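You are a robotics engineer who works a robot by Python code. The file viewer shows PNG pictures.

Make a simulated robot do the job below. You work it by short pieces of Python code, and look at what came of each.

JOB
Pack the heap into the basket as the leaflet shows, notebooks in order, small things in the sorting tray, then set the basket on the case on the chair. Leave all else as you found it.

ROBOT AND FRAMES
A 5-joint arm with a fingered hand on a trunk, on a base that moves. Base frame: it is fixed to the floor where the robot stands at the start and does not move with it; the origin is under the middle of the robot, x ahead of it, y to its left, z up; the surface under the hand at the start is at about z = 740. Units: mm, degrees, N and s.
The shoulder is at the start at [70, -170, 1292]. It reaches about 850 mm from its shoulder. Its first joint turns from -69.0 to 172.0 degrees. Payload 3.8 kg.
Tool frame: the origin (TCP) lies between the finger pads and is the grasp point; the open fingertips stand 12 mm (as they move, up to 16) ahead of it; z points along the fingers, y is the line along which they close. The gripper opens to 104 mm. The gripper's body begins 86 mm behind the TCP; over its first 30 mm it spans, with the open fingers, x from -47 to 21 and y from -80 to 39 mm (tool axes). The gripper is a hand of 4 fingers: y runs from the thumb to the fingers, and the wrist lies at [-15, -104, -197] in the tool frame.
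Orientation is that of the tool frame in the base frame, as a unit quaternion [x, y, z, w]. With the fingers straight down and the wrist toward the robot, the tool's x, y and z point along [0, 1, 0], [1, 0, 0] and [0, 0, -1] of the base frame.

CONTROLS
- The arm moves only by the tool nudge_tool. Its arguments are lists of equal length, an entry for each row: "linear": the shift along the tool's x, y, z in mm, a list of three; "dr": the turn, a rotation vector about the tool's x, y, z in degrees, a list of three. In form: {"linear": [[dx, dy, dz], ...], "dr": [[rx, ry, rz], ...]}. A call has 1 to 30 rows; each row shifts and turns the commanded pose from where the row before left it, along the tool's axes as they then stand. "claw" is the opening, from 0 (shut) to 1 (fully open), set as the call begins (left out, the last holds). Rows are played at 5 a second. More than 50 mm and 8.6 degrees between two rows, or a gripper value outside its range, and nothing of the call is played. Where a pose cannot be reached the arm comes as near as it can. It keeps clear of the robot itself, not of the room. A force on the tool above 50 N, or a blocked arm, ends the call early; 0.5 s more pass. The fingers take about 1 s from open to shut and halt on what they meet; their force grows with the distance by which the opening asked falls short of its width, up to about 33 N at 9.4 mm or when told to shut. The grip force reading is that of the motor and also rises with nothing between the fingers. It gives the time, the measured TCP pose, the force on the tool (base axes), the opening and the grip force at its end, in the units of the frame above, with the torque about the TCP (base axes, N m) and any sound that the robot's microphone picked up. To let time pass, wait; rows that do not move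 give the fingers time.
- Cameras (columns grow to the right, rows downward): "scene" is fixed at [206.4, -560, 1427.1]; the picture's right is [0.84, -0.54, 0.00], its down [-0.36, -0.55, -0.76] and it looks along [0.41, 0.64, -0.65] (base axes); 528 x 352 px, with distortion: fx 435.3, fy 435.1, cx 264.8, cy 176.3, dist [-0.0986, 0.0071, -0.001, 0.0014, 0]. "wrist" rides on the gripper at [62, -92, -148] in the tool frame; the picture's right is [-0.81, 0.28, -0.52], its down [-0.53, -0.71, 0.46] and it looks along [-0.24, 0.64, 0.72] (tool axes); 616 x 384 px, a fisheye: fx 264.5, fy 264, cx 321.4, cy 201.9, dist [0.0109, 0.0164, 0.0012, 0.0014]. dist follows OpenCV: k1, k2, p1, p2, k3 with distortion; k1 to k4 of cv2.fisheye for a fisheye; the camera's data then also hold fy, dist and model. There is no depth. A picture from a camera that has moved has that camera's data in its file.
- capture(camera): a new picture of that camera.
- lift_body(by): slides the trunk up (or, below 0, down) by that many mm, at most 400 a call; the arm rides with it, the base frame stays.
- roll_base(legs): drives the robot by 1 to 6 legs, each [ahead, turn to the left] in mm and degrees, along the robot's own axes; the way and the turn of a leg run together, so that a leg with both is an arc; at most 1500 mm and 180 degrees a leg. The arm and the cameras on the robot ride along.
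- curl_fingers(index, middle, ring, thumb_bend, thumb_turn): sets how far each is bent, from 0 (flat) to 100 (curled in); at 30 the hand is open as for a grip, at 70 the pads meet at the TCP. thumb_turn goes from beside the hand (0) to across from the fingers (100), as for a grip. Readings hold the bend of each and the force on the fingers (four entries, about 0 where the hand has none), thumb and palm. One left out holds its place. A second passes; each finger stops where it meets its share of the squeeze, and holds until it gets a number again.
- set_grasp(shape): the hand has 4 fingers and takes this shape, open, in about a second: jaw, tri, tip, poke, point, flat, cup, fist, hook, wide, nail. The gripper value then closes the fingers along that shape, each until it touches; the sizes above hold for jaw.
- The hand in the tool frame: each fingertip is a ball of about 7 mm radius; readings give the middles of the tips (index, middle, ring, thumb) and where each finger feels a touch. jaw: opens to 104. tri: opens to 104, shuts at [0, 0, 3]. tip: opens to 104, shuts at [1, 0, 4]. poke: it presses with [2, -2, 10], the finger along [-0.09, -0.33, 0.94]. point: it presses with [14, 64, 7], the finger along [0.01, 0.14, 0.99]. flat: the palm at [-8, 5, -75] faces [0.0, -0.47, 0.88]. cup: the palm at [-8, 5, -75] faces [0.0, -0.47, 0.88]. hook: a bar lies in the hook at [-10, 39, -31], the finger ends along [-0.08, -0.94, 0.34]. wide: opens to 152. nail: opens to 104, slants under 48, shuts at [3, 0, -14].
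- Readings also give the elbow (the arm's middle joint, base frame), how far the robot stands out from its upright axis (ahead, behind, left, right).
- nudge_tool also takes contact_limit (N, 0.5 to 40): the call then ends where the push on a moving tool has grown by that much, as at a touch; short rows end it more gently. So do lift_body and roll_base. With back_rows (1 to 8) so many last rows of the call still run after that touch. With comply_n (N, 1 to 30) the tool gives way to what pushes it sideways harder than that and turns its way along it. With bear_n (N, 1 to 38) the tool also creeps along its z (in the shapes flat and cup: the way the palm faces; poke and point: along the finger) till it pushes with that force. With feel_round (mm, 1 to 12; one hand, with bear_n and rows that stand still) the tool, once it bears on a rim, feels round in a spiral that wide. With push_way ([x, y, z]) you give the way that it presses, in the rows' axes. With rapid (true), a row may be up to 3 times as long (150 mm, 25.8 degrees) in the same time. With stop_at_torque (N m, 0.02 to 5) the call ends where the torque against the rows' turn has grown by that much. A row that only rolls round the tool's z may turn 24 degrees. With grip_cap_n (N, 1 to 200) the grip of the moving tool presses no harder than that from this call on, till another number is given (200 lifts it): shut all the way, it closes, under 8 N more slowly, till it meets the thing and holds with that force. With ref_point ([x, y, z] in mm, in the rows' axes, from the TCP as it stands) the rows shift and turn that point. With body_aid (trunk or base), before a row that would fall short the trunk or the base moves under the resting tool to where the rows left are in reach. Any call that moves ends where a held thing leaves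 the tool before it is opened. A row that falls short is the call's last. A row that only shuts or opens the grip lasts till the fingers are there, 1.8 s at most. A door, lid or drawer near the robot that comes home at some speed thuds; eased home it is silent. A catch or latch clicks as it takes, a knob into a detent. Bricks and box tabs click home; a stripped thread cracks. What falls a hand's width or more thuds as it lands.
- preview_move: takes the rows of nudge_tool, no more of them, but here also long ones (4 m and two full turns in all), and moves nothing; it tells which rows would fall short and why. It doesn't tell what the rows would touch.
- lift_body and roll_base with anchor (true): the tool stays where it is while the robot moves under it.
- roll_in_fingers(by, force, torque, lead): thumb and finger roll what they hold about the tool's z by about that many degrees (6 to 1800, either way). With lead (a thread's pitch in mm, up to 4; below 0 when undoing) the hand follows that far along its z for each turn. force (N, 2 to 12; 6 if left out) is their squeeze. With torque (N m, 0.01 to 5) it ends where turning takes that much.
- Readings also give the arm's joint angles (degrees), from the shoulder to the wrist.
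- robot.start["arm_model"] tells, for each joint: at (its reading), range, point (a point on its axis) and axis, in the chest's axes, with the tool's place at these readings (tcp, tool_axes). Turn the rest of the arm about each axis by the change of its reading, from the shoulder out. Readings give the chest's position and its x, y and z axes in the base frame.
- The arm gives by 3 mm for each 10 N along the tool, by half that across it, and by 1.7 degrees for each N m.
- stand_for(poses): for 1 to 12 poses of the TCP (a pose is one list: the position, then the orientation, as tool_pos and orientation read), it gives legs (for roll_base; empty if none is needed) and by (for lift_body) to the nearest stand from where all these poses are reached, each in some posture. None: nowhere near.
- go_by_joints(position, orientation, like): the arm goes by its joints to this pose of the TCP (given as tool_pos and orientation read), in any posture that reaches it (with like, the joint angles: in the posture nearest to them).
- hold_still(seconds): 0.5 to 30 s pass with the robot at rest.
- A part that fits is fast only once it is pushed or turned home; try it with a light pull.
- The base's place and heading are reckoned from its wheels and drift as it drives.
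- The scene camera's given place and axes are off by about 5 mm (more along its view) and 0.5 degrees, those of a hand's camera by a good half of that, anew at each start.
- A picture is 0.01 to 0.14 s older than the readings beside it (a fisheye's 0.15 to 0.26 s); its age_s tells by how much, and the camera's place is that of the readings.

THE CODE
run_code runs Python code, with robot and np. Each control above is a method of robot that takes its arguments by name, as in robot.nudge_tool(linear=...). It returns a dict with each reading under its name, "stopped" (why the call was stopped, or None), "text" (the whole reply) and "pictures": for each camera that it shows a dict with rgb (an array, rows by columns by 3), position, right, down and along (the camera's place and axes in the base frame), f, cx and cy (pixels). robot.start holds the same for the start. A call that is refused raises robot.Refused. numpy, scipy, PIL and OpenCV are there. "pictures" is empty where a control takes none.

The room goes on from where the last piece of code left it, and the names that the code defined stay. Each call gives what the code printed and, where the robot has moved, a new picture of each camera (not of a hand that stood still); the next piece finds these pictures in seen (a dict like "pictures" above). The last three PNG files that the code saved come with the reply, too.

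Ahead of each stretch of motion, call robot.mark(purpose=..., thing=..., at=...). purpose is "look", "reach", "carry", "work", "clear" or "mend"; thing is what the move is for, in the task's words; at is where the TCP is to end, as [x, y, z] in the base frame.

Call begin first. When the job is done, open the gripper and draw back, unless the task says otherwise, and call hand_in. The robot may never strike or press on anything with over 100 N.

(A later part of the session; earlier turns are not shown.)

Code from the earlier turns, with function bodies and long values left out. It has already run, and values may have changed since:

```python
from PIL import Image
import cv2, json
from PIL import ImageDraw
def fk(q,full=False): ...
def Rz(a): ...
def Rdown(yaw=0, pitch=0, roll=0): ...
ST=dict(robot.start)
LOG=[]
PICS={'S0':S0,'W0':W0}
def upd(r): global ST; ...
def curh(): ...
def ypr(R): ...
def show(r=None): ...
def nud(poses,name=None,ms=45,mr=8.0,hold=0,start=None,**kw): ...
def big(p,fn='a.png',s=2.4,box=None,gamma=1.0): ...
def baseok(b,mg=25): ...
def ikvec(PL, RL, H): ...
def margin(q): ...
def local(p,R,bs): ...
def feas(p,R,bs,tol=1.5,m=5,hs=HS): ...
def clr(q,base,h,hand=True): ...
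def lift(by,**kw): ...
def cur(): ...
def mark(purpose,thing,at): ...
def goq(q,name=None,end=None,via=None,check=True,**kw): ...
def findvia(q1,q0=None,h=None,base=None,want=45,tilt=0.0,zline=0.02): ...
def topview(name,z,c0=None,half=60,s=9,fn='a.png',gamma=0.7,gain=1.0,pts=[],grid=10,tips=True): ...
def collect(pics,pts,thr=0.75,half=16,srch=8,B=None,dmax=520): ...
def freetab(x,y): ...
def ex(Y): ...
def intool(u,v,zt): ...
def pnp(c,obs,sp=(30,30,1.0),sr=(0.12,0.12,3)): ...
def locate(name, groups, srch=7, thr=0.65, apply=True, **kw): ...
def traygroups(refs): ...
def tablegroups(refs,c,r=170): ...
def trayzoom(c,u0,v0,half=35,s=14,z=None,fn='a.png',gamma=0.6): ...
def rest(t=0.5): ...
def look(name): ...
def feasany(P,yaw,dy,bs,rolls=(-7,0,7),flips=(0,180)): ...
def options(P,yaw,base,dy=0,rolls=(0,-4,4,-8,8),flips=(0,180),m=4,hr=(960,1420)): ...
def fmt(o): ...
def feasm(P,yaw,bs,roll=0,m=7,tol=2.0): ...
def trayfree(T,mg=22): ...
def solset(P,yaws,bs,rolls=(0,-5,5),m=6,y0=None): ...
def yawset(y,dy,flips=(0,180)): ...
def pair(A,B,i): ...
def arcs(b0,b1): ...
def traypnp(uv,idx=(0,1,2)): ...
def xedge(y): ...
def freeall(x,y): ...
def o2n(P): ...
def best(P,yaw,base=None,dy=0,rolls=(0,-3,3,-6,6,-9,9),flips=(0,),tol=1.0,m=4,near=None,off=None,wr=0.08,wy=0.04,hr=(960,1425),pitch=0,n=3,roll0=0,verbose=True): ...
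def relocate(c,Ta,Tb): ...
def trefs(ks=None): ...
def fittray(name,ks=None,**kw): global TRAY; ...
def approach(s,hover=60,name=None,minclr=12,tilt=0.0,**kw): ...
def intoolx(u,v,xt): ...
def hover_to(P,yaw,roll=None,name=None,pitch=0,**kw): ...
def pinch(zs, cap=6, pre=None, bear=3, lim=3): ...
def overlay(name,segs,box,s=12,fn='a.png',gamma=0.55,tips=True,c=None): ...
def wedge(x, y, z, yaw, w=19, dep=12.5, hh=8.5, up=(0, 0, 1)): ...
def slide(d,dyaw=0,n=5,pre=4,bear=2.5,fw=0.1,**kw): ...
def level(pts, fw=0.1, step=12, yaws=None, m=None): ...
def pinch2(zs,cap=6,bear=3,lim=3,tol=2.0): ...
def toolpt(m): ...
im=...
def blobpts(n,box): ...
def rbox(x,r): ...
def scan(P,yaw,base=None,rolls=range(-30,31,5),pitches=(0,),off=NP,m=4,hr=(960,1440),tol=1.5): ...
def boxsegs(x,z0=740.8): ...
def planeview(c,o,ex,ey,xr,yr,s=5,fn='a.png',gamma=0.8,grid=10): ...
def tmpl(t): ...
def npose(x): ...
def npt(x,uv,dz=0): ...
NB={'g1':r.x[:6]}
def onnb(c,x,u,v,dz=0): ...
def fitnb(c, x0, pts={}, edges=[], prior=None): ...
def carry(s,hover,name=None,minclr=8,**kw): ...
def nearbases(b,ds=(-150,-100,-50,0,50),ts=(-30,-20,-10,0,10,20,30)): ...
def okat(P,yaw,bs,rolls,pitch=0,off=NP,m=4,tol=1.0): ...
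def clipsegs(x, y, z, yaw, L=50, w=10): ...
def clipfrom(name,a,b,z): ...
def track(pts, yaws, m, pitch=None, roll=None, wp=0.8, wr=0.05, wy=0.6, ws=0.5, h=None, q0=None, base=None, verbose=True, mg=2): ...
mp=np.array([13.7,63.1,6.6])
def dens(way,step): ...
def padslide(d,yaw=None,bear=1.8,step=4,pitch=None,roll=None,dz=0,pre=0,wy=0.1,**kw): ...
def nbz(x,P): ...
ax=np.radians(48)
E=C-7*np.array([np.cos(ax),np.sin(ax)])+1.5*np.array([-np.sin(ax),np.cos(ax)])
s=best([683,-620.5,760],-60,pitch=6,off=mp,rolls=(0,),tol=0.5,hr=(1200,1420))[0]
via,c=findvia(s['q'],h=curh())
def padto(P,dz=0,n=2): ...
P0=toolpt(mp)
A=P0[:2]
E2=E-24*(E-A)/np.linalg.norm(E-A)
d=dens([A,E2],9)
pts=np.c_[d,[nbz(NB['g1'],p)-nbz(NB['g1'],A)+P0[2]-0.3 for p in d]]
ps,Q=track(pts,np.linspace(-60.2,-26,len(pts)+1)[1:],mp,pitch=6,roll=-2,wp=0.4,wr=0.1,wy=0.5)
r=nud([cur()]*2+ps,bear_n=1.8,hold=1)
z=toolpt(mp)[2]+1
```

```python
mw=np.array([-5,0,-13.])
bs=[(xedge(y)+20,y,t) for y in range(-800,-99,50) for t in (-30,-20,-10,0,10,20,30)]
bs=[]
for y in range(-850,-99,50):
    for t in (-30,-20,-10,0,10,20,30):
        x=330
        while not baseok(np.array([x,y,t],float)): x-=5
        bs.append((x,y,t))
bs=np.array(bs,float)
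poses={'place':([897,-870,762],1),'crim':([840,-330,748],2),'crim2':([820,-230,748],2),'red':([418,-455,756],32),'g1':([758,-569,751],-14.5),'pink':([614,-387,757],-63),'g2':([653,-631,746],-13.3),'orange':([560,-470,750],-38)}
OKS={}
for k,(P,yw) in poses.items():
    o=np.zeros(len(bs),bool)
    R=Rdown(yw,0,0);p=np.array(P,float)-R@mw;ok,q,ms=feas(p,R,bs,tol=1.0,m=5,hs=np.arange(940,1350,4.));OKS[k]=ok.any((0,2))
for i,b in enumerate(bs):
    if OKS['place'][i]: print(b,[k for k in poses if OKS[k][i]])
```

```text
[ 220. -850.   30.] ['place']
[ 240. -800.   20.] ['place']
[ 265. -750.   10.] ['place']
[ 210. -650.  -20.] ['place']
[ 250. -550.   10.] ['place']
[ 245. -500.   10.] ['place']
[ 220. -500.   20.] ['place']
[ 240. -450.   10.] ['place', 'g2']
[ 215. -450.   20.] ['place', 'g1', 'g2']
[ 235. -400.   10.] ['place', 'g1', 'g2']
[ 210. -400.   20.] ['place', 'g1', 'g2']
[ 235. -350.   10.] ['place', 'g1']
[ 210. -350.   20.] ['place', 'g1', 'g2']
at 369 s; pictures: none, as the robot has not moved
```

```python
def roots(P,yw,bs,off,pitch=0,roll=0,m=4,hs=np.arange(900,1440,4.)):
    R=Rdown(yw,pitch,roll);p=np.array(P,float)-R@off;PL,RL=local(p,R,np.array(bs,float));q,ms=ikvec(PL[:,None],RL[:,None],hs[None,:]);out=[]
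    with np.errstate(invalid='ignore'):
        good=(margin(q)>m)&(q[...,2]>15)
        cr=(ms[...,:-1]*ms[...,1:]<=0)&(np.abs(ms[...,:-1]-ms[...,1:])<20)&good[...,:-1]&good[...,1:]
    for i in range(len(bs)): out.append([(int(hs[j]),int(margin(q[br,i,j])),q[br,i,j]) for br,j in zip(*np.nonzero(cr[:,i]))])
    return out
RT={k:roots(P,yw,bs,mw) for k,(P,yw) in poses.items()}
for i,b in enumerate(bs):
    if RT['place'][i]: print(b,{k:[a[:2] for a in RT[k][i]] for k in poses if RT[k][i]})
```

```text
[ 220. -850.   30.] {'place': [(1288, 40)]}
[ 240. -800.   20.] {'place': [(1288, 34)]}
[ 265. -750.   10.] {'place': [(1344, 28)]}
[ 250. -550.   10.] {'place': [(1068, 6)]}
[ 245. -500.   10.] {'place': [(1052, 8)]}
[ 240. -450.   10.] {'place': [(1036, 8)], 'g2': [(1108, 4)]}
[ 215. -450.   20.] {'place': [(1076, 5)], 'g1': [(1088, 14)], 'g2': [(1188, 16)]}
[ 190. -450.   30.] {'place': [(1096, 6)], 'red': [(1372, 15)], 'g1': [(1236, 41)], 'g2': [(1224, 24)]}
[ 235. -400.   10.] {'place': [(1004, 9)], 'g1': [(1056, 9)], 'g2': [(1248, 29)]}
[ 210. -400.   20.] {'place': [(1040, 6)], 'g1': [(1236, 41)], 'g2': [(1264, 33)]}
[ 185. -400.   30.] {'place': [(1052, 6)], 'g1': [(1316, 52)], 'g2': [(1260, 29)]}
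[ 235. -350.   10.] {'place': [(956, 8)], 'g1': [(1264, 40)], 'g2': [(1384, 43)]}
[ 210. -350.   20.] {'place': [(984, 6)], 'g1': [(1340, 47)], 'g2': [(1340, 41)]}
at 369 s; pictures: none, as the robot has not moved
```

```python
import matplotlib;matplotlib.use('Agg');import matplotlib.pyplot as plt
gx=np.arange(100,821,20.);gy=np.arange(-720,301,20.)
GB=np.array([(-x,-y,0) for x in gx for y in gy])
fig,ax=plt.subplots(3,4,figsize=(17,10));MAPS={}
for a,yw in zip(ax.ravel(),(-80,-65,-50,-35,-20,-10,0,10,20,35,50,70)):
    rt=roots([0,0,760],yw,GB,mw,m=5,hs=np.arange(900,1440,6.))
    H=np.array([max([r[0] for r in o]) if o else np.nan for o in rt]).reshape(len(gx),len(gy));MAPS[yw]=H
    im=a.imshow(H[::-1,::-1],extent=(gy[-1]+10,gy[0]-10,gx[0]-10,gx[-1]+10),vmin=900,vmax=1440,cmap='turbo');a.set_title('yaw %d'%yw);a.grid(alpha=.3)
plt.tight_layout();fig.colorbar(im,ax=ax,fraction=0.015);plt.savefig('a.png',dpi=85);plt.close()
```

```text
Traceback (most recent call last):
  File "code210", line 1, in <module>
    import matplotlib;matplotlib.use('Agg');import matplotlib.pyplot as plt
    ^^^^^^^^^^^^^^^^^
ModuleNotFoundError: No module named 'matplotlib'
at 369 s; pictures: none, as the robot has not moved
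```

```python
gx=np.arange(100,821,20.);gy=np.arange(-720,301,20.)
GB=np.array([(-x,-y,0) for x in gx for y in gy]);MAPS={}
im=Image.new('RGB',(4*425,3*310),'white');d=ImageDraw.Draw(im)
for n,yw in enumerate((-80,-65,-50,-35,-20,-10,0,10,20,35,50,70)):
    rt=roots([0,0,760],yw,GB,mw,m=5,hs=np.arange(900,1440,6.))
    H=np.array([max([r[0] for r in o]) if o else np.nan for o in rt]).reshape(len(gx),len(gy));MAPS[yw]=H
    col=cv2.applyColorMap(np.nan_to_num((H-900)/540*255).astype(np.uint8),cv2.COLORMAP_TURBO)[...,::-1].copy();col[np.isnan(H)]=235
    ox,oy=(n%4)*425,(n//4)*310+10
    im.paste(Image.fromarray(col[::-1,::-1]).resize((len(gy)*8,len(gx)*8),0),(ox,oy));d.text((ox+180,oy),'yaw %d'%yw,fill='black')
    for x in range(200,801,100): Y=oy+(gx[-1]-x)/20*8+4;d.line([(ox,Y),(ox+416,Y)],fill=(150,150,150));d.text((ox,Y-10),str(x),fill='black')
    for y in range(-700,301,100): X=ox+(gy[-1]-y)/20*8+4;d.line([(X,oy),(X,oy+296)],fill=(150,150,150));d.text((X,oy+285),str(y),fill='black')
im.save('a.png')
```

```text
at 369 s; pictures: a.png
```

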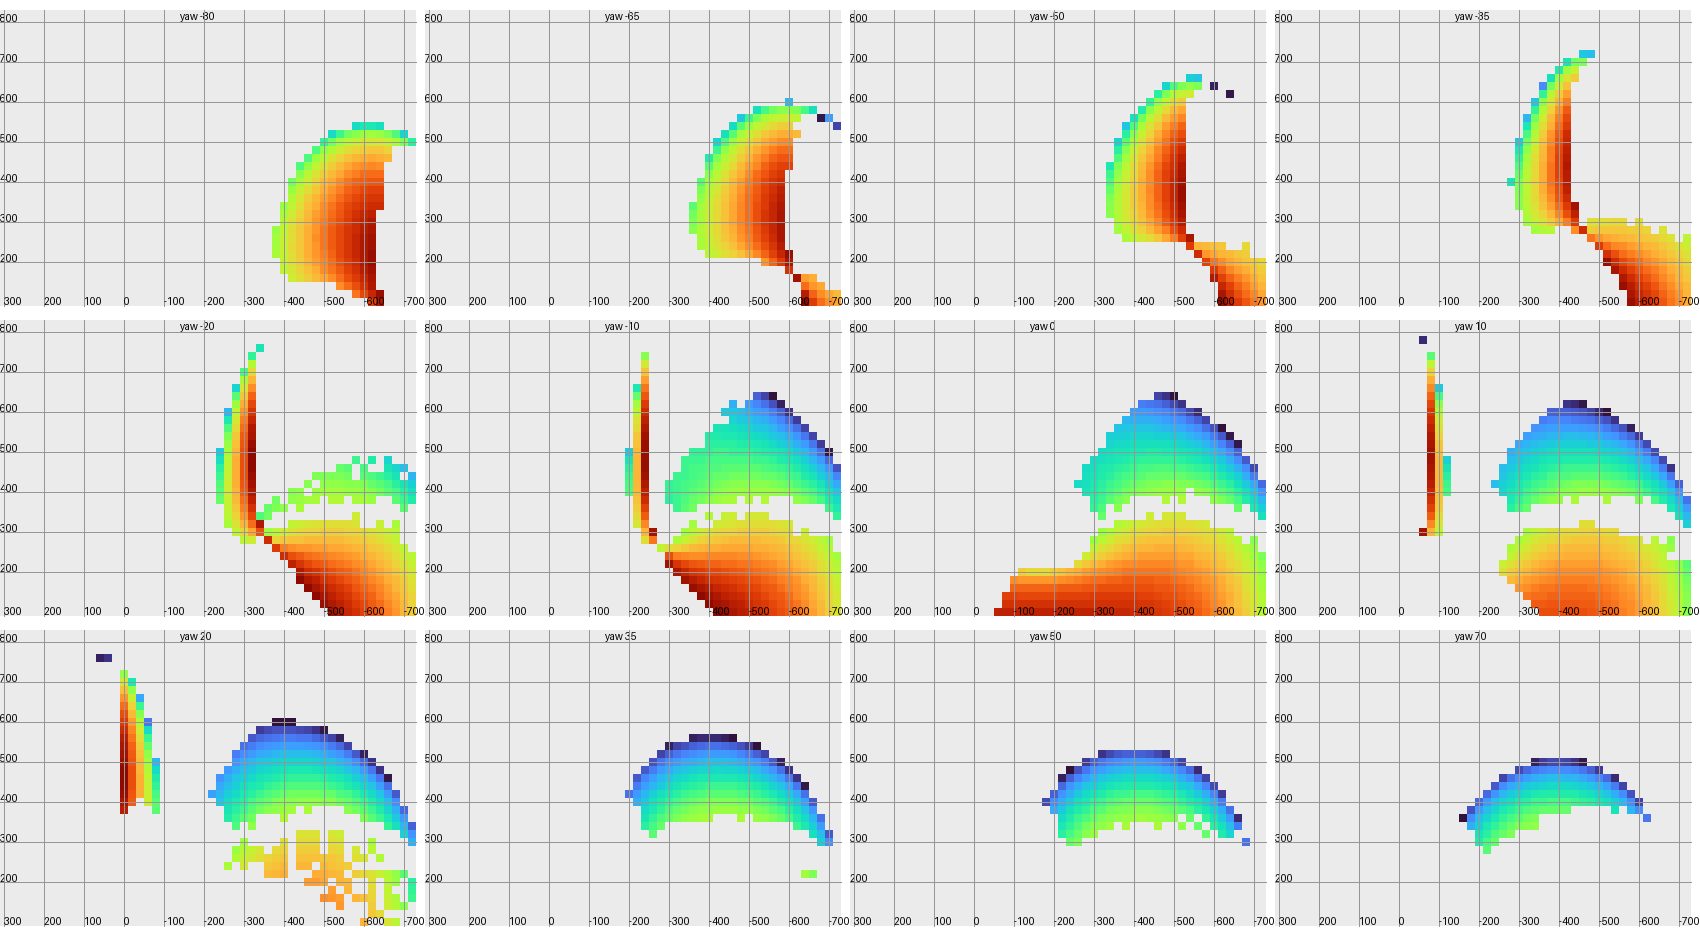

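```python
bs=[]
for y in range(-560,-79,40):
    for t in (-10,0,10,20,30,40,50):
        x=330
        while not baseok(np.array([x,y,t],float)): x-=5
        for dx in (0,-80,-160): bs.append((x+dx,y,t))
bs=np.array(bs,float)
poses={'place':([897,-870,762],1),'crim':([850,-345,748],2),'red':([418,-455,756],32),'g1':([758,-569,751],-14.5),'pink':([614,-387,757],-63),'g2':([653,-631,746],-13.3),'orange':([560,-470,750],-38)}
ROL=(0,-4,4,-8,8,-12,12)
RT={k:{ro:roots(P,yw,bs,mw,roll=ro,hs=np.arange(940,1400,6.)) for ro in ROL} for k,(P,yw) in poses.items()}
def first(k,i):
    for ro in ROL:
        if RT[k][ro][i]: a=RT[k][ro][i][-1];return (ro,a[0],a[1])
for i,b in enumerate(bs):
    f={k:first(k,i) for k in poses};n=sum(v is not None for v in f.values())
    if (f['place'] and n>=4) or n>=5: print(b,n,{k:v for k,v in f.items() if v})
```

```text
, 1228, 20)}
[ 235. -360.   10.] 4 {'place': (0, 970, 8), 'crim': (12, 1312, 18), 'g1': (0, 1234, 40), 'g2': (0, 1348, 45)}
[ 210. -360.   20.] 4 {'place': (0, 1000, 6), 'crim': (8, 1240, 27), 'g1': (0, 1318, 47), 'g2': (0, 1324, 40)}
[  25. -360.   30.] 5 {'crim': (0, 1138, 22), 'red': (8, 1150, 6), 'g1': (-8, 1288, 37), 'g2': (-8, 1390, 33), 'orange': (8, 1108, 10)}
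[  75. -360.   40.] 5 {'crim': (-4, 1264, 30), 'red': (4, 1312, 15), 'g1': (-8, 1378, 26), 'g2': (-8, 1384, 51), 'orange': (0, 1174, 12)}
[  55. -360.   50.] 5 {'crim': (-12, 1240, 36), 'red': (12, 1372, 17), 'pink': (8, 1198, 4), 'g2': (0, 1258, 5), 'orange': (0, 1264, 30)}
[ -25. -360.   50.] 5 {'crim': (-12, 1078, 24), 'red': (4, 1354, 21), 'pink': (0, 1216, 11), 'g2': (8, 1216, 5), 'orange': (0, 1318, 44)}
[ 100. -320.   30.] 5 {'crim': (-4, 1216, 42), 'red': (0, 1252, 11), 'g1': (-8, 1360, 40), 'g2': (-12, 1348, 52), 'orange': (0, 1120, 4)}
[  20. -320.   30.] 5 {'crim': (-4, 1126, 27), 'red': (0, 1186, 11), 'g1': (-12, 1276, 34), 'g2': (-12, 1378, 30), 'orange': (0, 1150, 14)}
[ 125. -280.   20.] 5 {'crim': (-4, 1096, 36), 'red': (0, 1204, 6), 'g1': (-8, 1354, 43), 'g2': (-12, 1360, 55), 'orange': (8, 1120, 5)}
[  95. -280.   30.] 5 {'crim': (-8, 1210, 45), 'red': (0, 1294, 11), 'g1': (-12, 1354, 34), 'g2': (8, 1210, 7), 'orange': (0, 1186, 18)}
[ 150. -280.   40.] 5 {'crim': (-8, 1330, 48), 'red': (8, 1372, 9), 'g1': (8, 1222, 5), 'g2': (8, 1390, 35), 'orange': (0, 1192, 10)}
[  70. -280.   40.] 5 {'crim': (-12, 1258, 35), 'red': (4, 1360, 14), 'pink': (8, 1174, 5), 'g2': (0, 1240, 7), 'orange': (0, 1264, 33)}
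[ -10. -280.   40.] 5 {'crim': (-12, 1120, 18), 'red': (0, 1318, 16), 'pink': (0, 1162, 5), 'g2': (12, 1186, 7), 'orange': (0, 1306, 48)}
[ 175. -240.   30.] 5 {'crim': (-8, 1300, 46), 'red': (0, 1366, 9), 'g1': (-12, 1384, 48), 'g2': (0, 1300, 21), 'orange': (0, 1168, 6)}
[ 150. -240.   40.] 6 {'crim': (-12, 1324, 50), 'red': (8, 1390, 10), 'g1': (4, 1228, 6), 'pink': (0, 1216, 5), 'g2': (0, 1384, 34), 'orange': (0, 1210, 5)}
[ 140. -200.   10.] 5 {'crim': (-4, 1258, 31), 'red': (0, 1216, 4), 'g1': (8, 1078, 6), 'g2': (4, 1138, 9), 'orange': (0, 1138, 12)}
[  60. -200.   10.] 5 {'crim': (-4, 1138, 21), 'red': (-12, 1150, 8), 'g1': (-12, 1252, 25), 'g2': (8, 1078, 9), 'orange': (0, 1126, 18)}
[ 195. -200.   20.] 5 {'crim': (-8, 1276, 40), 'red': (-4, 1330, 6), 'g1': (8, 1156, 12), 'g2': (0, 1228, 9), 'orange': (0, 1162, 6)}
[ 170. -200.   30.] 5 {'crim': (-8, 1378, 24), 'red': (0, 1378, 10), 'pink': (12, 1144, 6), 'g2': (0, 1288, 17), 'orange': (0, 1198, 9)}
[  90. -200.   30.] 5 {'crim': (-12, 1282, 25), 'red': (0, 1336, 10), 'pink': (4, 1168, 6), 'g2': (0, 1210, 5), 'orange': (0, 1270, 33)}
[ 145. -200.   40.] 6 {'crim': (12, 1126, 8), 'red': (8, 1390, 9), 'g1': (4, 1228, 6), 'pink': (0, 1276, 20), 'g2': (0, 1348, 27), 'orange': (-4, 1246, 7)}
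[ 115. -160.  -10.] 5 {'crim': (0, 1120, 15), 'red': (0, 1090, 8), 'g1': (-8, 1240, 23), 'g2': (8, 940, 4), 'orange': (8, 1066, 13)}
[ 225. -160.    0.] 5 {'crim': (-4, 1234, 25), 'red': (-12, 1246, 4), 'g1': (4, 1084, 7), 'g2': (0, 1132, 11), 'orange': (0, 1144, 6)}
[ 145. -160.    0.] 5 {'crim': (-4, 1066, 25), 'red': (0, 1186, 6), 'g1': (8, 1006, 5), 'g2': (0, 1096, 7), 'orange': (0, 1126, 16)}
[ 140. -160.   10.] 5 {'crim': (-8, 1234, 34), 'red': (-4, 1246, 5), 'g1': (8, 1072, 7), 'g2': (4, 1138, 10), 'orange': (0, 1210, 25)}
[  60. -160.   10.] 5 {'crim': (-8, 1090, 34), 'red': (-4, 1198, 8), 'g1': (12, 970, 9), 'g2': (4, 1084, 6), 'orange': (0, 1216, 38)}
[ 195. -160.   20.] 5 {'crim': (8, 1060, 9), 'red': (0, 1330, 4), 'g1': (4, 1162, 10), 'g2': (0, 1234, 10), 'orange': (0, 1186, 12)}
[ 115. -160.   20.] 6 {'crim': (8, 1006, 4), 'red': (0, 1294, 6), 'g1': (8, 1108, 6), 'pink': (12, 1108, 5), 'g2': (12, 1174, 13), 'orange': (0, 1258, 35)}
[  35. -160.   20.] 5 {'crim': (-12, 1126, 26), 'red': (0, 1252, 9), 'g1': (12, 1012, 6), 'g2': (8, 1108, 8), 'orange': (0, 1294, 53)}
[ 170. -160.   30.] 6 {'crim': (8, 1102, 7), 'red': (0, 1384, 10), 'g1': (12, 1198, 6), 'pink': (0, 1222, 13), 'g2': (0, 1282, 16), 'orange': (-4, 1228, 9)}
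[  90. -160.   30.] 6 {'crim': (12, 1030, 8), 'red': (0, 1348, 10), 'g1': (8, 1132, 10), 'pink': (0, 1234, 18), 'g2': (4, 1204, 5), 'orange': (0, 1300, 32)}
[ 140. -160.   40.] 6 {'crim': (12, 1126, 13), 'red': (8, 1390, 10), 'g1': (4, 1222, 7), 'pink': (0, 1324, 32), 'g2': (0, 1318, 23), 'orange': (-8, 1282, 11)}
[  60. -160.   40.] 5 {'crim': (12, 1054, 8), 'red': (4, 1384, 14), 'pink': (0, 1342, 39), 'g2': (0, 1222, 7), 'orange': (0, 1342, 29)}
[  40. -160.   50.] 6 {'crim': (12, 1078, 11), 'red': (12, 1390, 16), 'g1': (8, 1150, 4), 'pink': (12, 1378, 42), 'g2': (0, 1234, 11), 'orange': (0, 1366, 25)}
[ 220. -120.    0.] 5 {'crim': (-8, 1234, 28), 'red': (-12, 1264, 5), 'g1': (4, 1072, 9), 'g2': (0, 1132, 11), 'orange': (0, 1210, 20)}
[ 140. -120.    0.] 5 {'crim': (-8, 1066, 28), 'red': (-8, 1204, 6), 'g1': (4, 1018, 6), 'g2': (0, 1084, 8), 'orange': (0, 1216, 32)}
[ 215. -120.   10.] 5 {'crim': (-12, 1258, 38), 'red': (-8, 1318, 5), 'g1': (4, 1126, 8), 'g2': (12, 1186, 11), 'orange': (0, 1210, 19)}
[ 135. -120.   10.] 5 {'crim': (-12, 1210, 37), 'red': (-4, 1264, 5), 'g1': (8, 1060, 8), 'g2': (0, 1132, 9), 'orange': (0, 1270, 40)}
[ 190. -120.   20.] 5 {'crim': (4, 1084, 5), 'red': (0, 1336, 4), 'pink': (0, 1168, 6), 'g2': (0, 1228, 10), 'orange': (-4, 1228, 16)}
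[ 110. -120.   20.] 5 {'crim': (8, 1000, 8), 'red': (0, 1306, 7), 'g1': (12, 1084, 9), 'pink': (0, 1156, 7), 'orange': (0, 1306, 40)}
[  30. -120.   20.] 5 {'red': (0, 1264, 9), 'g1': (12, 976, 6), 'pink': (4, 1120, 10), 'g2': (8, 1084, 9), 'orange': (0, 1342, 57)}
[ 165. -120.   30.] 6 {'crim': (8, 1108, 7), 'red': (0, 1384, 10), 'g1': (8, 1192, 9), 'pink': (0, 1270, 26), 'g2': (0, 1264, 14), 'orange': (-8, 1264, 13)}
[  85. -120.   30.] 6 {'crim': (8, 1042, 5), 'red': (0, 1354, 11), 'g1': (8, 1114, 11), 'pink': (0, 1288, 31), 'g2': (0, 1192, 7), 'orange': (0, 1330, 33)}
[ 140. -120.   40.] 6 {'crim': (8, 1138, 11), 'red': (8, 1390, 11), 'g1': (4, 1210, 5), 'pink': (0, 1354, 38), 'g2': (0, 1288, 19), 'orange': (-8, 1294, 8)}
[  60. -120.   40.] 5 {'crim': (12, 1054, 7), 'red': (4, 1378, 14), 'pink': (0, 1378, 50), 'g2': (0, 1204, 8), 'orange': (0, 1360, 30)}
[  35. -120.   50.] 5 {'crim': (12, 1060, 14), 'red': (8, 1390, 17), 'g1': (12, 1090, 7), 'g2': (0, 1192, 8), 'orange': (0, 1384, 29)}
[215. -80.   0.] 5 {'crim': (-12, 1228, 31), 'red': (-8, 1270, 4), 'g1': (4, 1066, 8), 'g2': (0, 1126, 10), 'orange': (0, 1276, 37)}
[135. -80.   0.] 5 {'crim': (-12, 1036, 31), 'red': (4, 1216, 4), 'g1': (4, 994, 7), 'g2': (0, 1072, 7), 'orange': (0, 1294, 50)}
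[215. -80.  10.] 6 {'crim': (4, 1030, 4), 'red': (-8, 1324, 5), 'g1': (4, 1120, 9), 'pink': (4, 1138, 8), 'g2': (8, 1180, 12), 'orange': (0, 1240, 23)}
[135. -80.  10.] 5 {'red': (0, 1270, 4), 'g1': (4, 1060, 5), 'pink': (8, 1126, 11), 'g2': (0, 1126, 7), 'orange': (0, 1324, 48)}
[190. -80.  20.] 6 {'crim': (4, 1084, 6), 'red': (0, 1342, 5), 'g1': (0, 1156, 10), 'pink': (0, 1234, 23), 'g2': (0, 1216, 9), 'orange': (-4, 1240, 11)}
[110. -80.  20.] 5 {'crim': (8, 994, 9), 'red': (0, 1312, 7), 'g1': (8, 1078, 6), 'pink': (0, 1228, 23), 'orange': (0, 1348, 43)}
[160. -80.  30.] 6 {'crim': (4, 1114, 6), 'red': (0, 1378, 10), 'g1': (8, 1174, 7), 'pink': (0, 1318, 38), 'g2': (0, 1240, 13), 'orange': (-8, 1282, 12)}
[ 80. -80.  30.] 6 {'crim': (8, 1030, 6), 'red': (0, 1348, 11), 'g1': (12, 1072, 18), 'pink': (0, 1330, 43), 'g2': (0, 1168, 8), 'orange': (0, 1372, 40)}
[135. -80.  40.] 6 {'crim': (8, 1138, 11), 'red': (8, 1378, 11), 'g1': (0, 1192, 5), 'pink': (0, 1390, 40), 'g2': (0, 1252, 16), 'orange': (-8, 1300, 6)}
[ 55. -80.  40.] 5 {'crim': (8, 1048, 6), 'red': (0, 1384, 16), 'pink': (8, 1384, 50), 'g2': (0, 1168, 8), 'orange': (0, 1390, 37)}
[110. -80.  50.] 6 {'crim': (8, 1162, 7), 'red': (12, 1378, 15), 'g1': (0, 1186, 7), 'pink': (12, 1360, 22), 'g2': (-4, 1240, 16), 'orange': (-12, 1366, 17)}
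at 369 s; pictures: none, as the robot has not moved
```

```python
for i,b in enumerate(bs):
    f={k:first(k,i) for k in poses};n=sum(v is not None for v in f.values())
    if f['place']: print(b,n,{k:v for k,v in f.items() if v})
```

```text
[ 250. -560.   10.] 1 {'place': (0, 1066, 6)}
[ 225. -560.   20.] 1 {'place': (4, 1090, 7)}
[ 145. -560.   20.] 2 {'place': (4, 1012, 5), 'g2': (8, 1042, 6)}
[ 200. -560.   30.] 3 {'place': (8, 1114, 10), 'g1': (8, 1042, 5), 'g2': (8, 1120, 4)}
[ 120. -560.   30.] 3 {'place': (8, 1018, 7), 'g1': (8, 1120, 27), 'g2': (0, 1114, 17)}
[  90. -560.   40.] 5 {'place': (8, 1018, 6), 'crim': (12, 1096, 37), 'red': (8, 1336, 19), 'g1': (0, 1192, 36), 'g2': (0, 1234, 38)}
[ 150. -560.   50.] 4 {'place': (12, 1150, 9), 'crim': (4, 1072, 28), 'g1': (0, 1270, 45), 'g2': (0, 1228, 25)}
[ 245. -520.   10.] 1 {'place': (0, 1054, 8)}
[ 220. -520.   20.] 3 {'place': (4, 1084, 7), 'g1': (12, 1036, 8), 'g2': (8, 1126, 5)}
[ 140. -520.   20.] 3 {'place': (4, 988, 5), 'g1': (12, 1138, 34), 'g2': (0, 1048, 4)}
[ 195. -520.   30.] 3 {'place': (4, 1114, 8), 'g1': (0, 1054, 4), 'g2': (0, 1138, 8)}
[ 115. -520.   30.] 4 {'place': (8, 982, 7), 'red': (4, 1264, 9), 'g1': (0, 1096, 20), 'g2': (0, 1204, 31)}
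[  90. -520.   40.] 4 {'place': (8, 964, 6), 'crim': (8, 1126, 39), 'g1': (0, 1264, 51), 'g2': (0, 1282, 47)}
[ 145. -520.   50.] 4 {'place': (12, 1114, 4), 'crim': (0, 1126, 34), 'g1': (0, 1312, 53), 'g2': (0, 1240, 21)}
[ 245. -480.   10.] 2 {'place': (0, 1048, 8), 'g2': (8, 1168, 12)}
[ 165. -480.   10.] 2 {'place': (0, 946, 5), 'g2': (4, 1108, 16)}
[ 220. -480.   20.] 3 {'place': (4, 1072, 9), 'g1': (4, 1036, 4), 'g2': (0, 1126, 6)}
[ 140. -480.   20.] 3 {'place': (4, 952, 6), 'g1': (4, 1078, 19), 'g2': (0, 1180, 27)}
[ 190. -480.   30.] 4 {'place': (4, 1096, 9), 'red': (0, 1276, 4), 'g1': (0, 1174, 30), 'g2': (0, 1198, 18)}
[ 140. -480.   50.] 4 {'place': (4, 1096, 5), 'crim': (0, 1234, 49), 'g1': (0, 1348, 52), 'g2': (0, 1228, 8)}
[ 240. -440.   10.] 3 {'place': (0, 1030, 9), 'g1': (8, 1108, 21), 'g2': (0, 1144, 9)}
[ 215. -440.   20.] 4 {'place': (0, 1072, 5), 'red': (-8, 1330, 5), 'g1': (0, 1126, 22), 'g2': (0, 1204, 19)}
[ 190. -440.   30.] 4 {'place': (4, 1078, 8), 'crim': (8, 1024, 19), 'g1': (0, 1252, 44), 'g2': (0, 1228, 25)}
[ 235. -400.   10.] 3 {'place': (0, 1006, 8), 'g1': (0, 1054, 9), 'g2': (0, 1246, 28)}
[ 210. -400.   20.] 5 {'place': (0, 1042, 6), 'crim': (12, 1162, 24), 'red': (-8, 1378, 15), 'g1': (0, 1234, 41), 'g2': (0, 1264, 33)}
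[ 185. -400.   30.] 4 {'place': (4, 1030, 9), 'crim': (4, 1126, 34), 'g1': (0, 1312, 53), 'g2': (0, 1258, 29)}
[ 240. -360.    0.] 3 {'place': (-8, 946, 5), 'g1': (4, 1210, 29), 'g2': (-4, 1240, 31)}
[ 235. -360.   10.] 4 {'place': (0, 970, 8), 'crim': (12, 1312, 18), 'g1': (0, 1234, 40), 'g2': (0, 1348, 45)}
[ 210. -360.   20.] 4 {'place': (0, 1000, 6), 'crim': (8, 1240, 27), 'g1': (0, 1318, 47), 'g2': (0, 1324, 40)}
at 369 s; pictures: none, as the robot has not moved
```

```python
for b in [(210,-400,20),(198,-400,25),(185,-400,30),(200,-430,25),(188,-430,30)]:
    print(b,baseok(np.array(b,float)))
    for ro in (0,3,6):
        for h,m_,q in roots([897,-870,762],1,[b],mw,roll=ro)[0]:
            p,R,pts,axs=fk(q,True);el=Rz(b[2])@pts[2]+[b[0],b[1],h]
            print('   place roll',ro,h,m_,np.round(q),'elbow',el.round(),'clr',round(clr(q,b,h,hand=False)))
    for P,yw in [((850,-345),2),((850,-345),12),((850,-380),2),((850,-380),12),((850,-420),2),((830,-320),12)]:
        o=[(ro,a[0],a[1]) for ro in (0,4,8,12) for a in roots([*P,748],yw,[b],mw,roll=ro)[0]]
        print('   crim',P,yw,o)
    print('   red',[(ro,a[0],a[1]) for ro in (0,4,-4,8,-8,12,-12) for a in roots([418,-455,756],32,[b],mw,roll=ro)[0]])
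```

```text
(210, -400, 20) True
   place roll 0 1040 6 [-59. 115.  54.  24. 130.] elbow [ 567. -779. 1087.] clr -34
   place roll 3 1024 9 [-57. 114.  52.  29. 131.] elbow [ 563. -782. 1074.] clr -35
   place roll 6 1008 10 [-55. 113.  50.  33. 132.] elbow [ 560. -784. 1060.] clr -36
   crim (850, -345) 2 [(12, 1160, 24)]
   crim (850, -345) 12 []
   crim (850, -380) 2 [(8, 1176, 27)]
   crim (850, -380) 12 [(0, 1012, 15)]
   crim (850, -420) 2 [(4, 1220, 31)]
   crim (830, -320) 12 [(8, 1224, 21)]
   red [(-8, 1380, 15), (-12, 1244, 5)]
(198, -400, 25) True
   place roll 0 1052 5 [-60. 109.  49.  26. 129.] elbow [ 569. -768. 1081.] clr -35
   place roll 3 1036 8 [-58. 108.  47.  31. 130.] elbow [ 565. -772. 1068.] clr -35
   place roll 6 1020 9 [-56. 108.  44.  36. 131.] elbow [ 562. -774. 1053.] clr -36
   crim (850, -345) 2 [(8, 1112, 30)]
   crim (850, -345) 12 [(0, 940, 6), (0, 964, 9)]
   crim (850, -380) 2 [(4, 1140, 33), (8, 1372, 30)]
   crim (850, -380) 12 [(0, 1324, 31)]
   crim (850, -420) 2 [(0, 1180, 37), (4, 1348, 33)]
   crim (830, -320) 12 []
   red []
(185, -400, 30) True
   place roll 0 1052 6 [-59. 103.  43.  30. 127.] elbow [ 567. -756. 1067.] clr -34
   place roll 3 1036 9 [-57. 103.  40.  35. 128.] elbow [ 564. -759. 1052.] clr -34
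   place roll 6 1020 9 [-56. 103.  37.  40. 130.] elbow [ 564. -759. 1037.] clr -36
   crim (850, -345) 2 [(4, 1124, 34), (8, 1300, 34)]
   crim (850, -345) 12 [(0, 1272, 34)]
   crim (850, -380) 2 [(0, 1144, 36), (4, 1284, 37)]
   crim (850, -380) 12 []
   crim (850, -420) 2 [(0, 1284, 40)]
   crim (830, -320) 12 [(0, 1068, 23), (4, 1328, 30)]
   red []
(200, -430, 25) True
   place roll 3 1064 7 [-58. 109.  55.  23. 130.] elbow [ 569. -799. 1096.] clr -35
   place roll 6 1052 9 [-57. 108.  53.  27. 131.] elbow [ 565. -803. 1085.] clr -36
   crim (850, -345) 2 [(12, 1132, 27)]
   crim (850, -345) 12 [(4, 1020, 19)]
   crim (850, -380) 2 [(8, 1156, 30)]
   crim (850, -380) 12 [(0, 1076, 26)]
   crim (850, -420) 2 [(4, 1200, 34)]
   crim (830, -320) 12 []
   red [(-4, 1352, 13)]
(188, -430, 30) True
   place roll 3 1072 7 [-58. 103.  49.  26. 129.] elbow [ 568. -788. 1087.] clr -35
   place roll 6 1060 9 [-56. 102.  47.  30. 129.] elbow [ 565. -791. 1076.] clr -36
   crim (850, -345) 2 [(8, 1132, 33), (12, 1356, 30)]
   crim (850, -345) 12 [(0, 1072, 26), (4, 1340, 30)]
   crim (850, -380) 2 [(4, 1148, 36), (8, 1316, 34)]
   crim (850, -380) 12 [(0, 1288, 34)]
   crim (850, -420) 2 [(0, 1184, 39), (4, 1316, 37)]
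   crim (830, -320) 12 [(4, 1084, 27)]
   red []
at 369 s; pictures: none, as the robot has not moved
```

```python
topview('W102',751,c0=(900,-400),half=170,s=3,fn='a.png',tips=False,grid=20)
for yw in (-25,-15,-5,5):
    for P in ([912,-372,752],[850,-337,751]):
        print(yw,P,scan(P,yw,pitches=(6,),off=mp,rolls=range(-15,16,5),tol=0.6))
```

```text
-25 [912, -372, 752] {(6, 0): (960, 980), (6, 5): (1148, 1172), (6, 10): (1268, 1300)}
-25 [850, -337, 751] {(6, 5): (1040, 1064), (6, 10): (1164, 1184), (6, 15): (1268, 1304)}
-15 [912, -372, 752] {(6, -5): (1120, 1144), (6, 0): (1264, 1296)}
-15 [850, -337, 751] {(6, -5): (1000, 1036), (6, 0): (1164, 1184), (6, 5): (1296, 1332)}
-5 [912, -372, 752] {(6, -15): (1064, 1092), (6, -10): (1224, 1248), (6, 10): (1004, 1008), (6, 15): (968, 976)}
-5 [850, -337, 751] {(6, -10): (1128, 1148), (6, -5): (1268, 1296), (6, 10): (1032, 1036), (6, 15): (1008, 1008)}
5 [912, -372, 752] {(6, -15): (1336, 1380), (6, 0): (1016, 1024), (6, 5): (988, 992), (6, 10): (960, 960)}
5 [850, -337, 751] {(6, -15): (1220, 1244), (6, -10): (1412, 1436), (6, 0): (1044, 1052), (6, 5): (1024, 1028), (6, 10): (1004, 1008), (6, 15): (988, 992)}
at 369 s; pictures: a.png
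```

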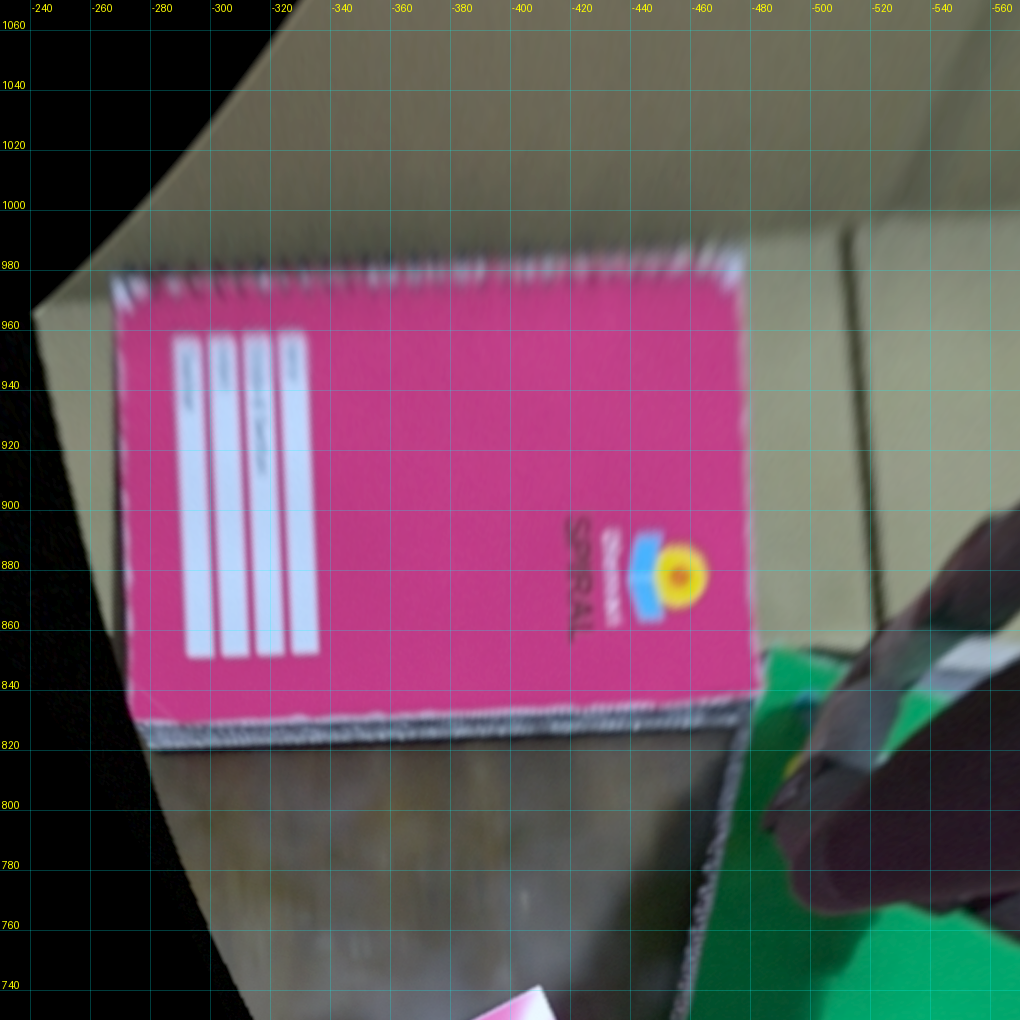

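```python
def arcpts(A,B,up,n=8):
    A=np.array(A,float);B=np.array(B,float);t=np.linspace(0,1,n+1)[1:];sxy=np.clip((t-0.08)/0.84,0,1);sxy=sxy*sxy*(3-2*sxy)
    P=A+(B-A)*sxy[:,None];P[:,2]=A[2]+(B[2]-A[2])*t+up*np.sin(np.pi*t)**0.7*(t<0.999);return P,sxy
mark('reach','crimson notebook',[842,-371,752])
P,sx=arcpts(toolpt(mp),[907,-375,757],14,n=9);e=ypr(cur()[1])
ps,Q=track(P,e[0]+(-15-e[0])*sx,mp,pitch=6.3,roll=e[2]+(0-e[2])*sx,wp=0.4,wr=0.1,wy=0.3)
r=nud(ps);print(toolpt(mp))
r=lift(747-toolpt(mp)[2],contact_limit=2);print(r.get('touch'),toolpt(mp))
```

```text
0 q [  3.  32.  84. -57.  41.] ypr [-25.2   6.3  -6.6] err 0.02
   3 q [  8.  27.  84. -57.  35.] ypr [-21.5   6.3  -4.2] err 0.0
   6 q [ 15.  20.  78. -54.  28.] ypr [-16.5   6.5  -0.6] err 0.01
   8 q [ 16.  19.  75. -52.  25.] ypr [-14.4   6.   -1.5] err 0.01
t 371.2 p [ 842.5 -373.1  754.7] ypr [-14.6   6.2  -1.5] q [ 16.1  19.2  74.4 -51.7  25.4] h 1262.7 base [ 200.3 -122.9   10.1] F [0.2, -0.5, 0.3] M [-0.03, 0.0, 0.02] w 0.0 gf 0.0 ff [0.0, 0.1, 0.0, 0.0, 0.1, 0.1] stop None
    ["joints allow a turn about the tool's z of: [0.0, 0.0]"]
[ 907.4 -376.   754.6]
t 372.5 p [ 841.6 -372.7  751.1] ypr [-14.7   6.3  -1.4] q [ 16.   19.2  74.8 -51.8  25.5] h 1256.2 base [ 199.8 -122.5   10.1] F [-0.8, -0.3, 0.9] M [-0.03, -0.06, 0.0] w 0.0 gf 0.1 ff [1.1, 0.0, 0.1, 0.0, 0.0, 0.1] stop the force on the tool changed by as much as was asked; the commanded pose is now the measured one
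    ['touch: [[14.1, 60.7, 5.4], -, -, -]', 'stopped: the force on the tool changed by as much as was asked; the commanded pose is now the measured one']
[[14.1, 60.7, 5.4], None, None, None] [ 906.4 -375.6  751.1]
at 372 s; pictures: scene, wrist
```

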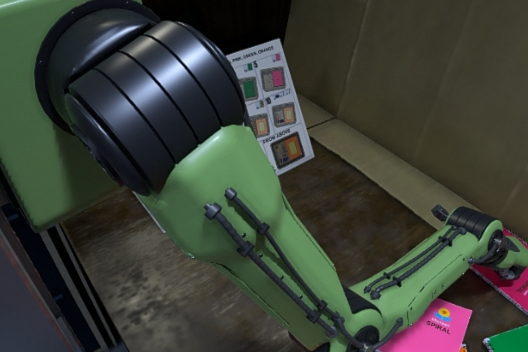

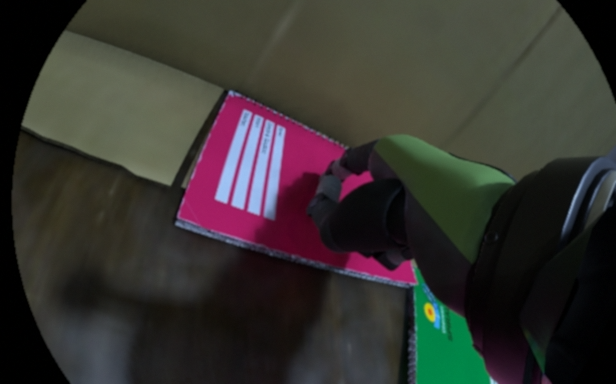

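```python
mark('work','crimson notebook',[780,-335,750])
padslide([-62,38],bear=4,step=7,pre=3,dz=-1.5,yaw=-13,roll=1,wy=0.3)
look('W103');topview('W103',751,c0=(870,-380),half=170,s=3,fn='a.png',tips=False,grid=20)
```

```text
0 q [ 15.  19.  76. -52.  25.] ypr [-14.    6.3  -1.6] err 0.0
   3 q [ 12.  19.  81. -53.  26.] ypr [-13.2   6.3  -1.3] err 0.0
   6 q [  8.  18.  85. -54.  27.] ypr [-13.1   6.3  -0.2] err 0.0
   9 q [  5.  18.  89. -55.  28.] ypr [-13.    6.3   1. ] err 0.0
   10 q [  4.  18.  91. -55.  28.] ypr [-13.    6.2   1.4] err 0.0
t 375.7 p [ 785.  -339.6  746.6] ypr [-12.9   7.6   2. ] q [  4.6  18.1  89.1 -52.5  28.8] h 1254.8 base [ 200.2 -122.2   10.1] F [2.9, -2.2, 9.6] M [0.01, -0.54, -0.11] w 0.0 gf 0.0 ff [8.7, 0.1, 0.1, 0.0, 0.1, 0.1] stop None
    ['touch: [[14.2, 62.4, 4.1], -, -, -]', "joints allow a turn about the tool's z of: [0.0, 0.0]"]
[[14.2, 62.4, 4.1], None, None, None] [13.9, 64.7, -0.2] [ 849.9 -340.2  748.9]
at 376 s; pictures: scene, wrist, a.png
```

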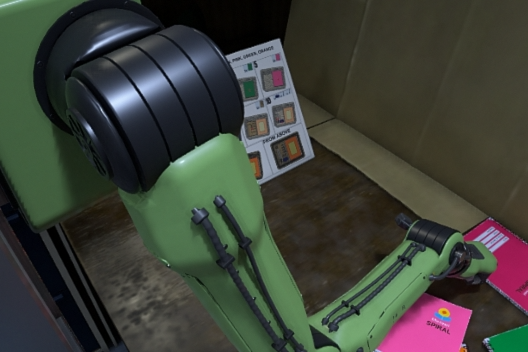

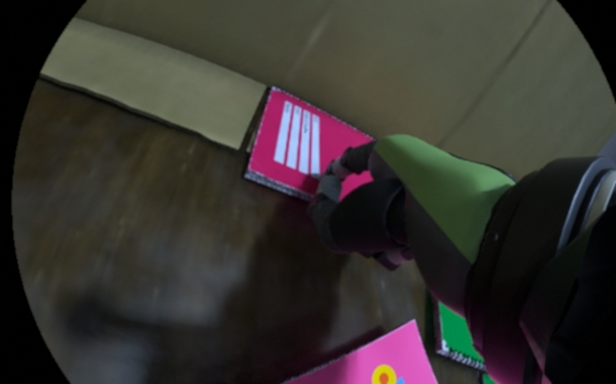

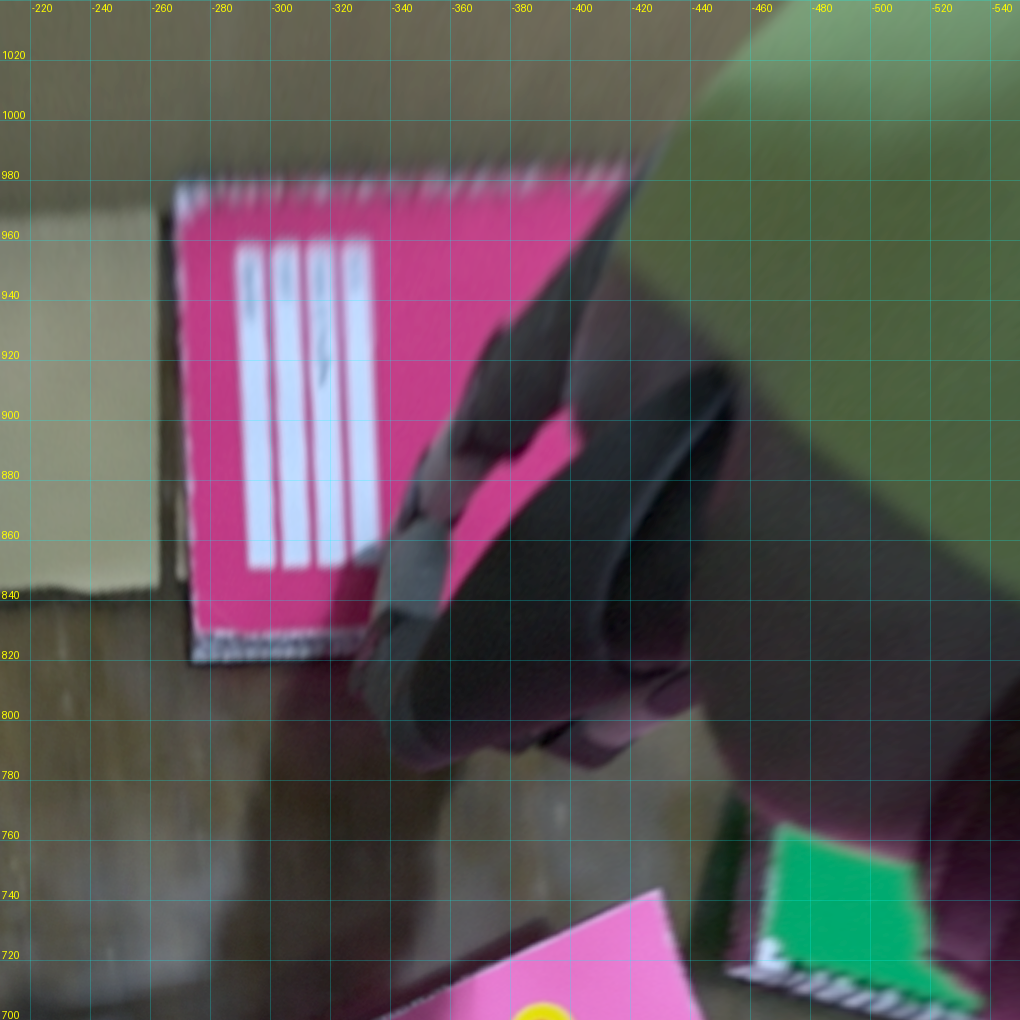

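```python
show();print(ST.get('mean force'))
for l in LOG[-4:]: print(l['clock'],l['force'],l.get('mean force'),l['finger forces'],l['tool_pos'])
big(PICS['W103'],'a.png',s=7,box=(190,70,380,220),gamma=0.55)
big(PICS['W102'],'b.png',s=4,box=(20,0,360,220),gamma=0.55)
big(PICS['W94'],'c.png',s=5,box=(110,0,380,170),gamma=0.55)
```

```text
t 376.2 p [ 785.3 -339.5  746.9] ypr [-12.9   7.6   2. ] q [  4.7  18.1  89.1 -52.4  28.9] h 1254.8 base [ 200.3 -122.2   10.1] F [3.5, -2.8, 9.5] M [-0.06, -0.52, -0.13] w 0.0 gf 0.0 ff [8.6, 0.1, 0.1, 0.0, 0.0, 0.0] stop None
[2.77, -1.65, 8.69]
371.2 [0.2, -0.5, 0.3] None [0.0, 0.1, 0.0, 0.0, 0.1, 0.1] [821.6, -400.8, 754.7]
372.5 [-0.8, -0.3, 0.9] None [1.1, 0.0, 0.1, 0.0, 0.0, 0.1] [820.7, -400.3, 751.1]
375.7 [2.9, -2.2, 9.6] None [8.7, 0.1, 0.1, 0.0, 0.1, 0.1] [765.2, -365.5, 746.6]
376.2 [3.5, -2.8, 9.5] [2.77, -1.65, 8.69] [8.6, 0.1, 0.1, 0.0, 0.0, 0.0] [765.5, -365.4, 746.9]
at 376 s; pictures: a.png, b.png, c.png
```

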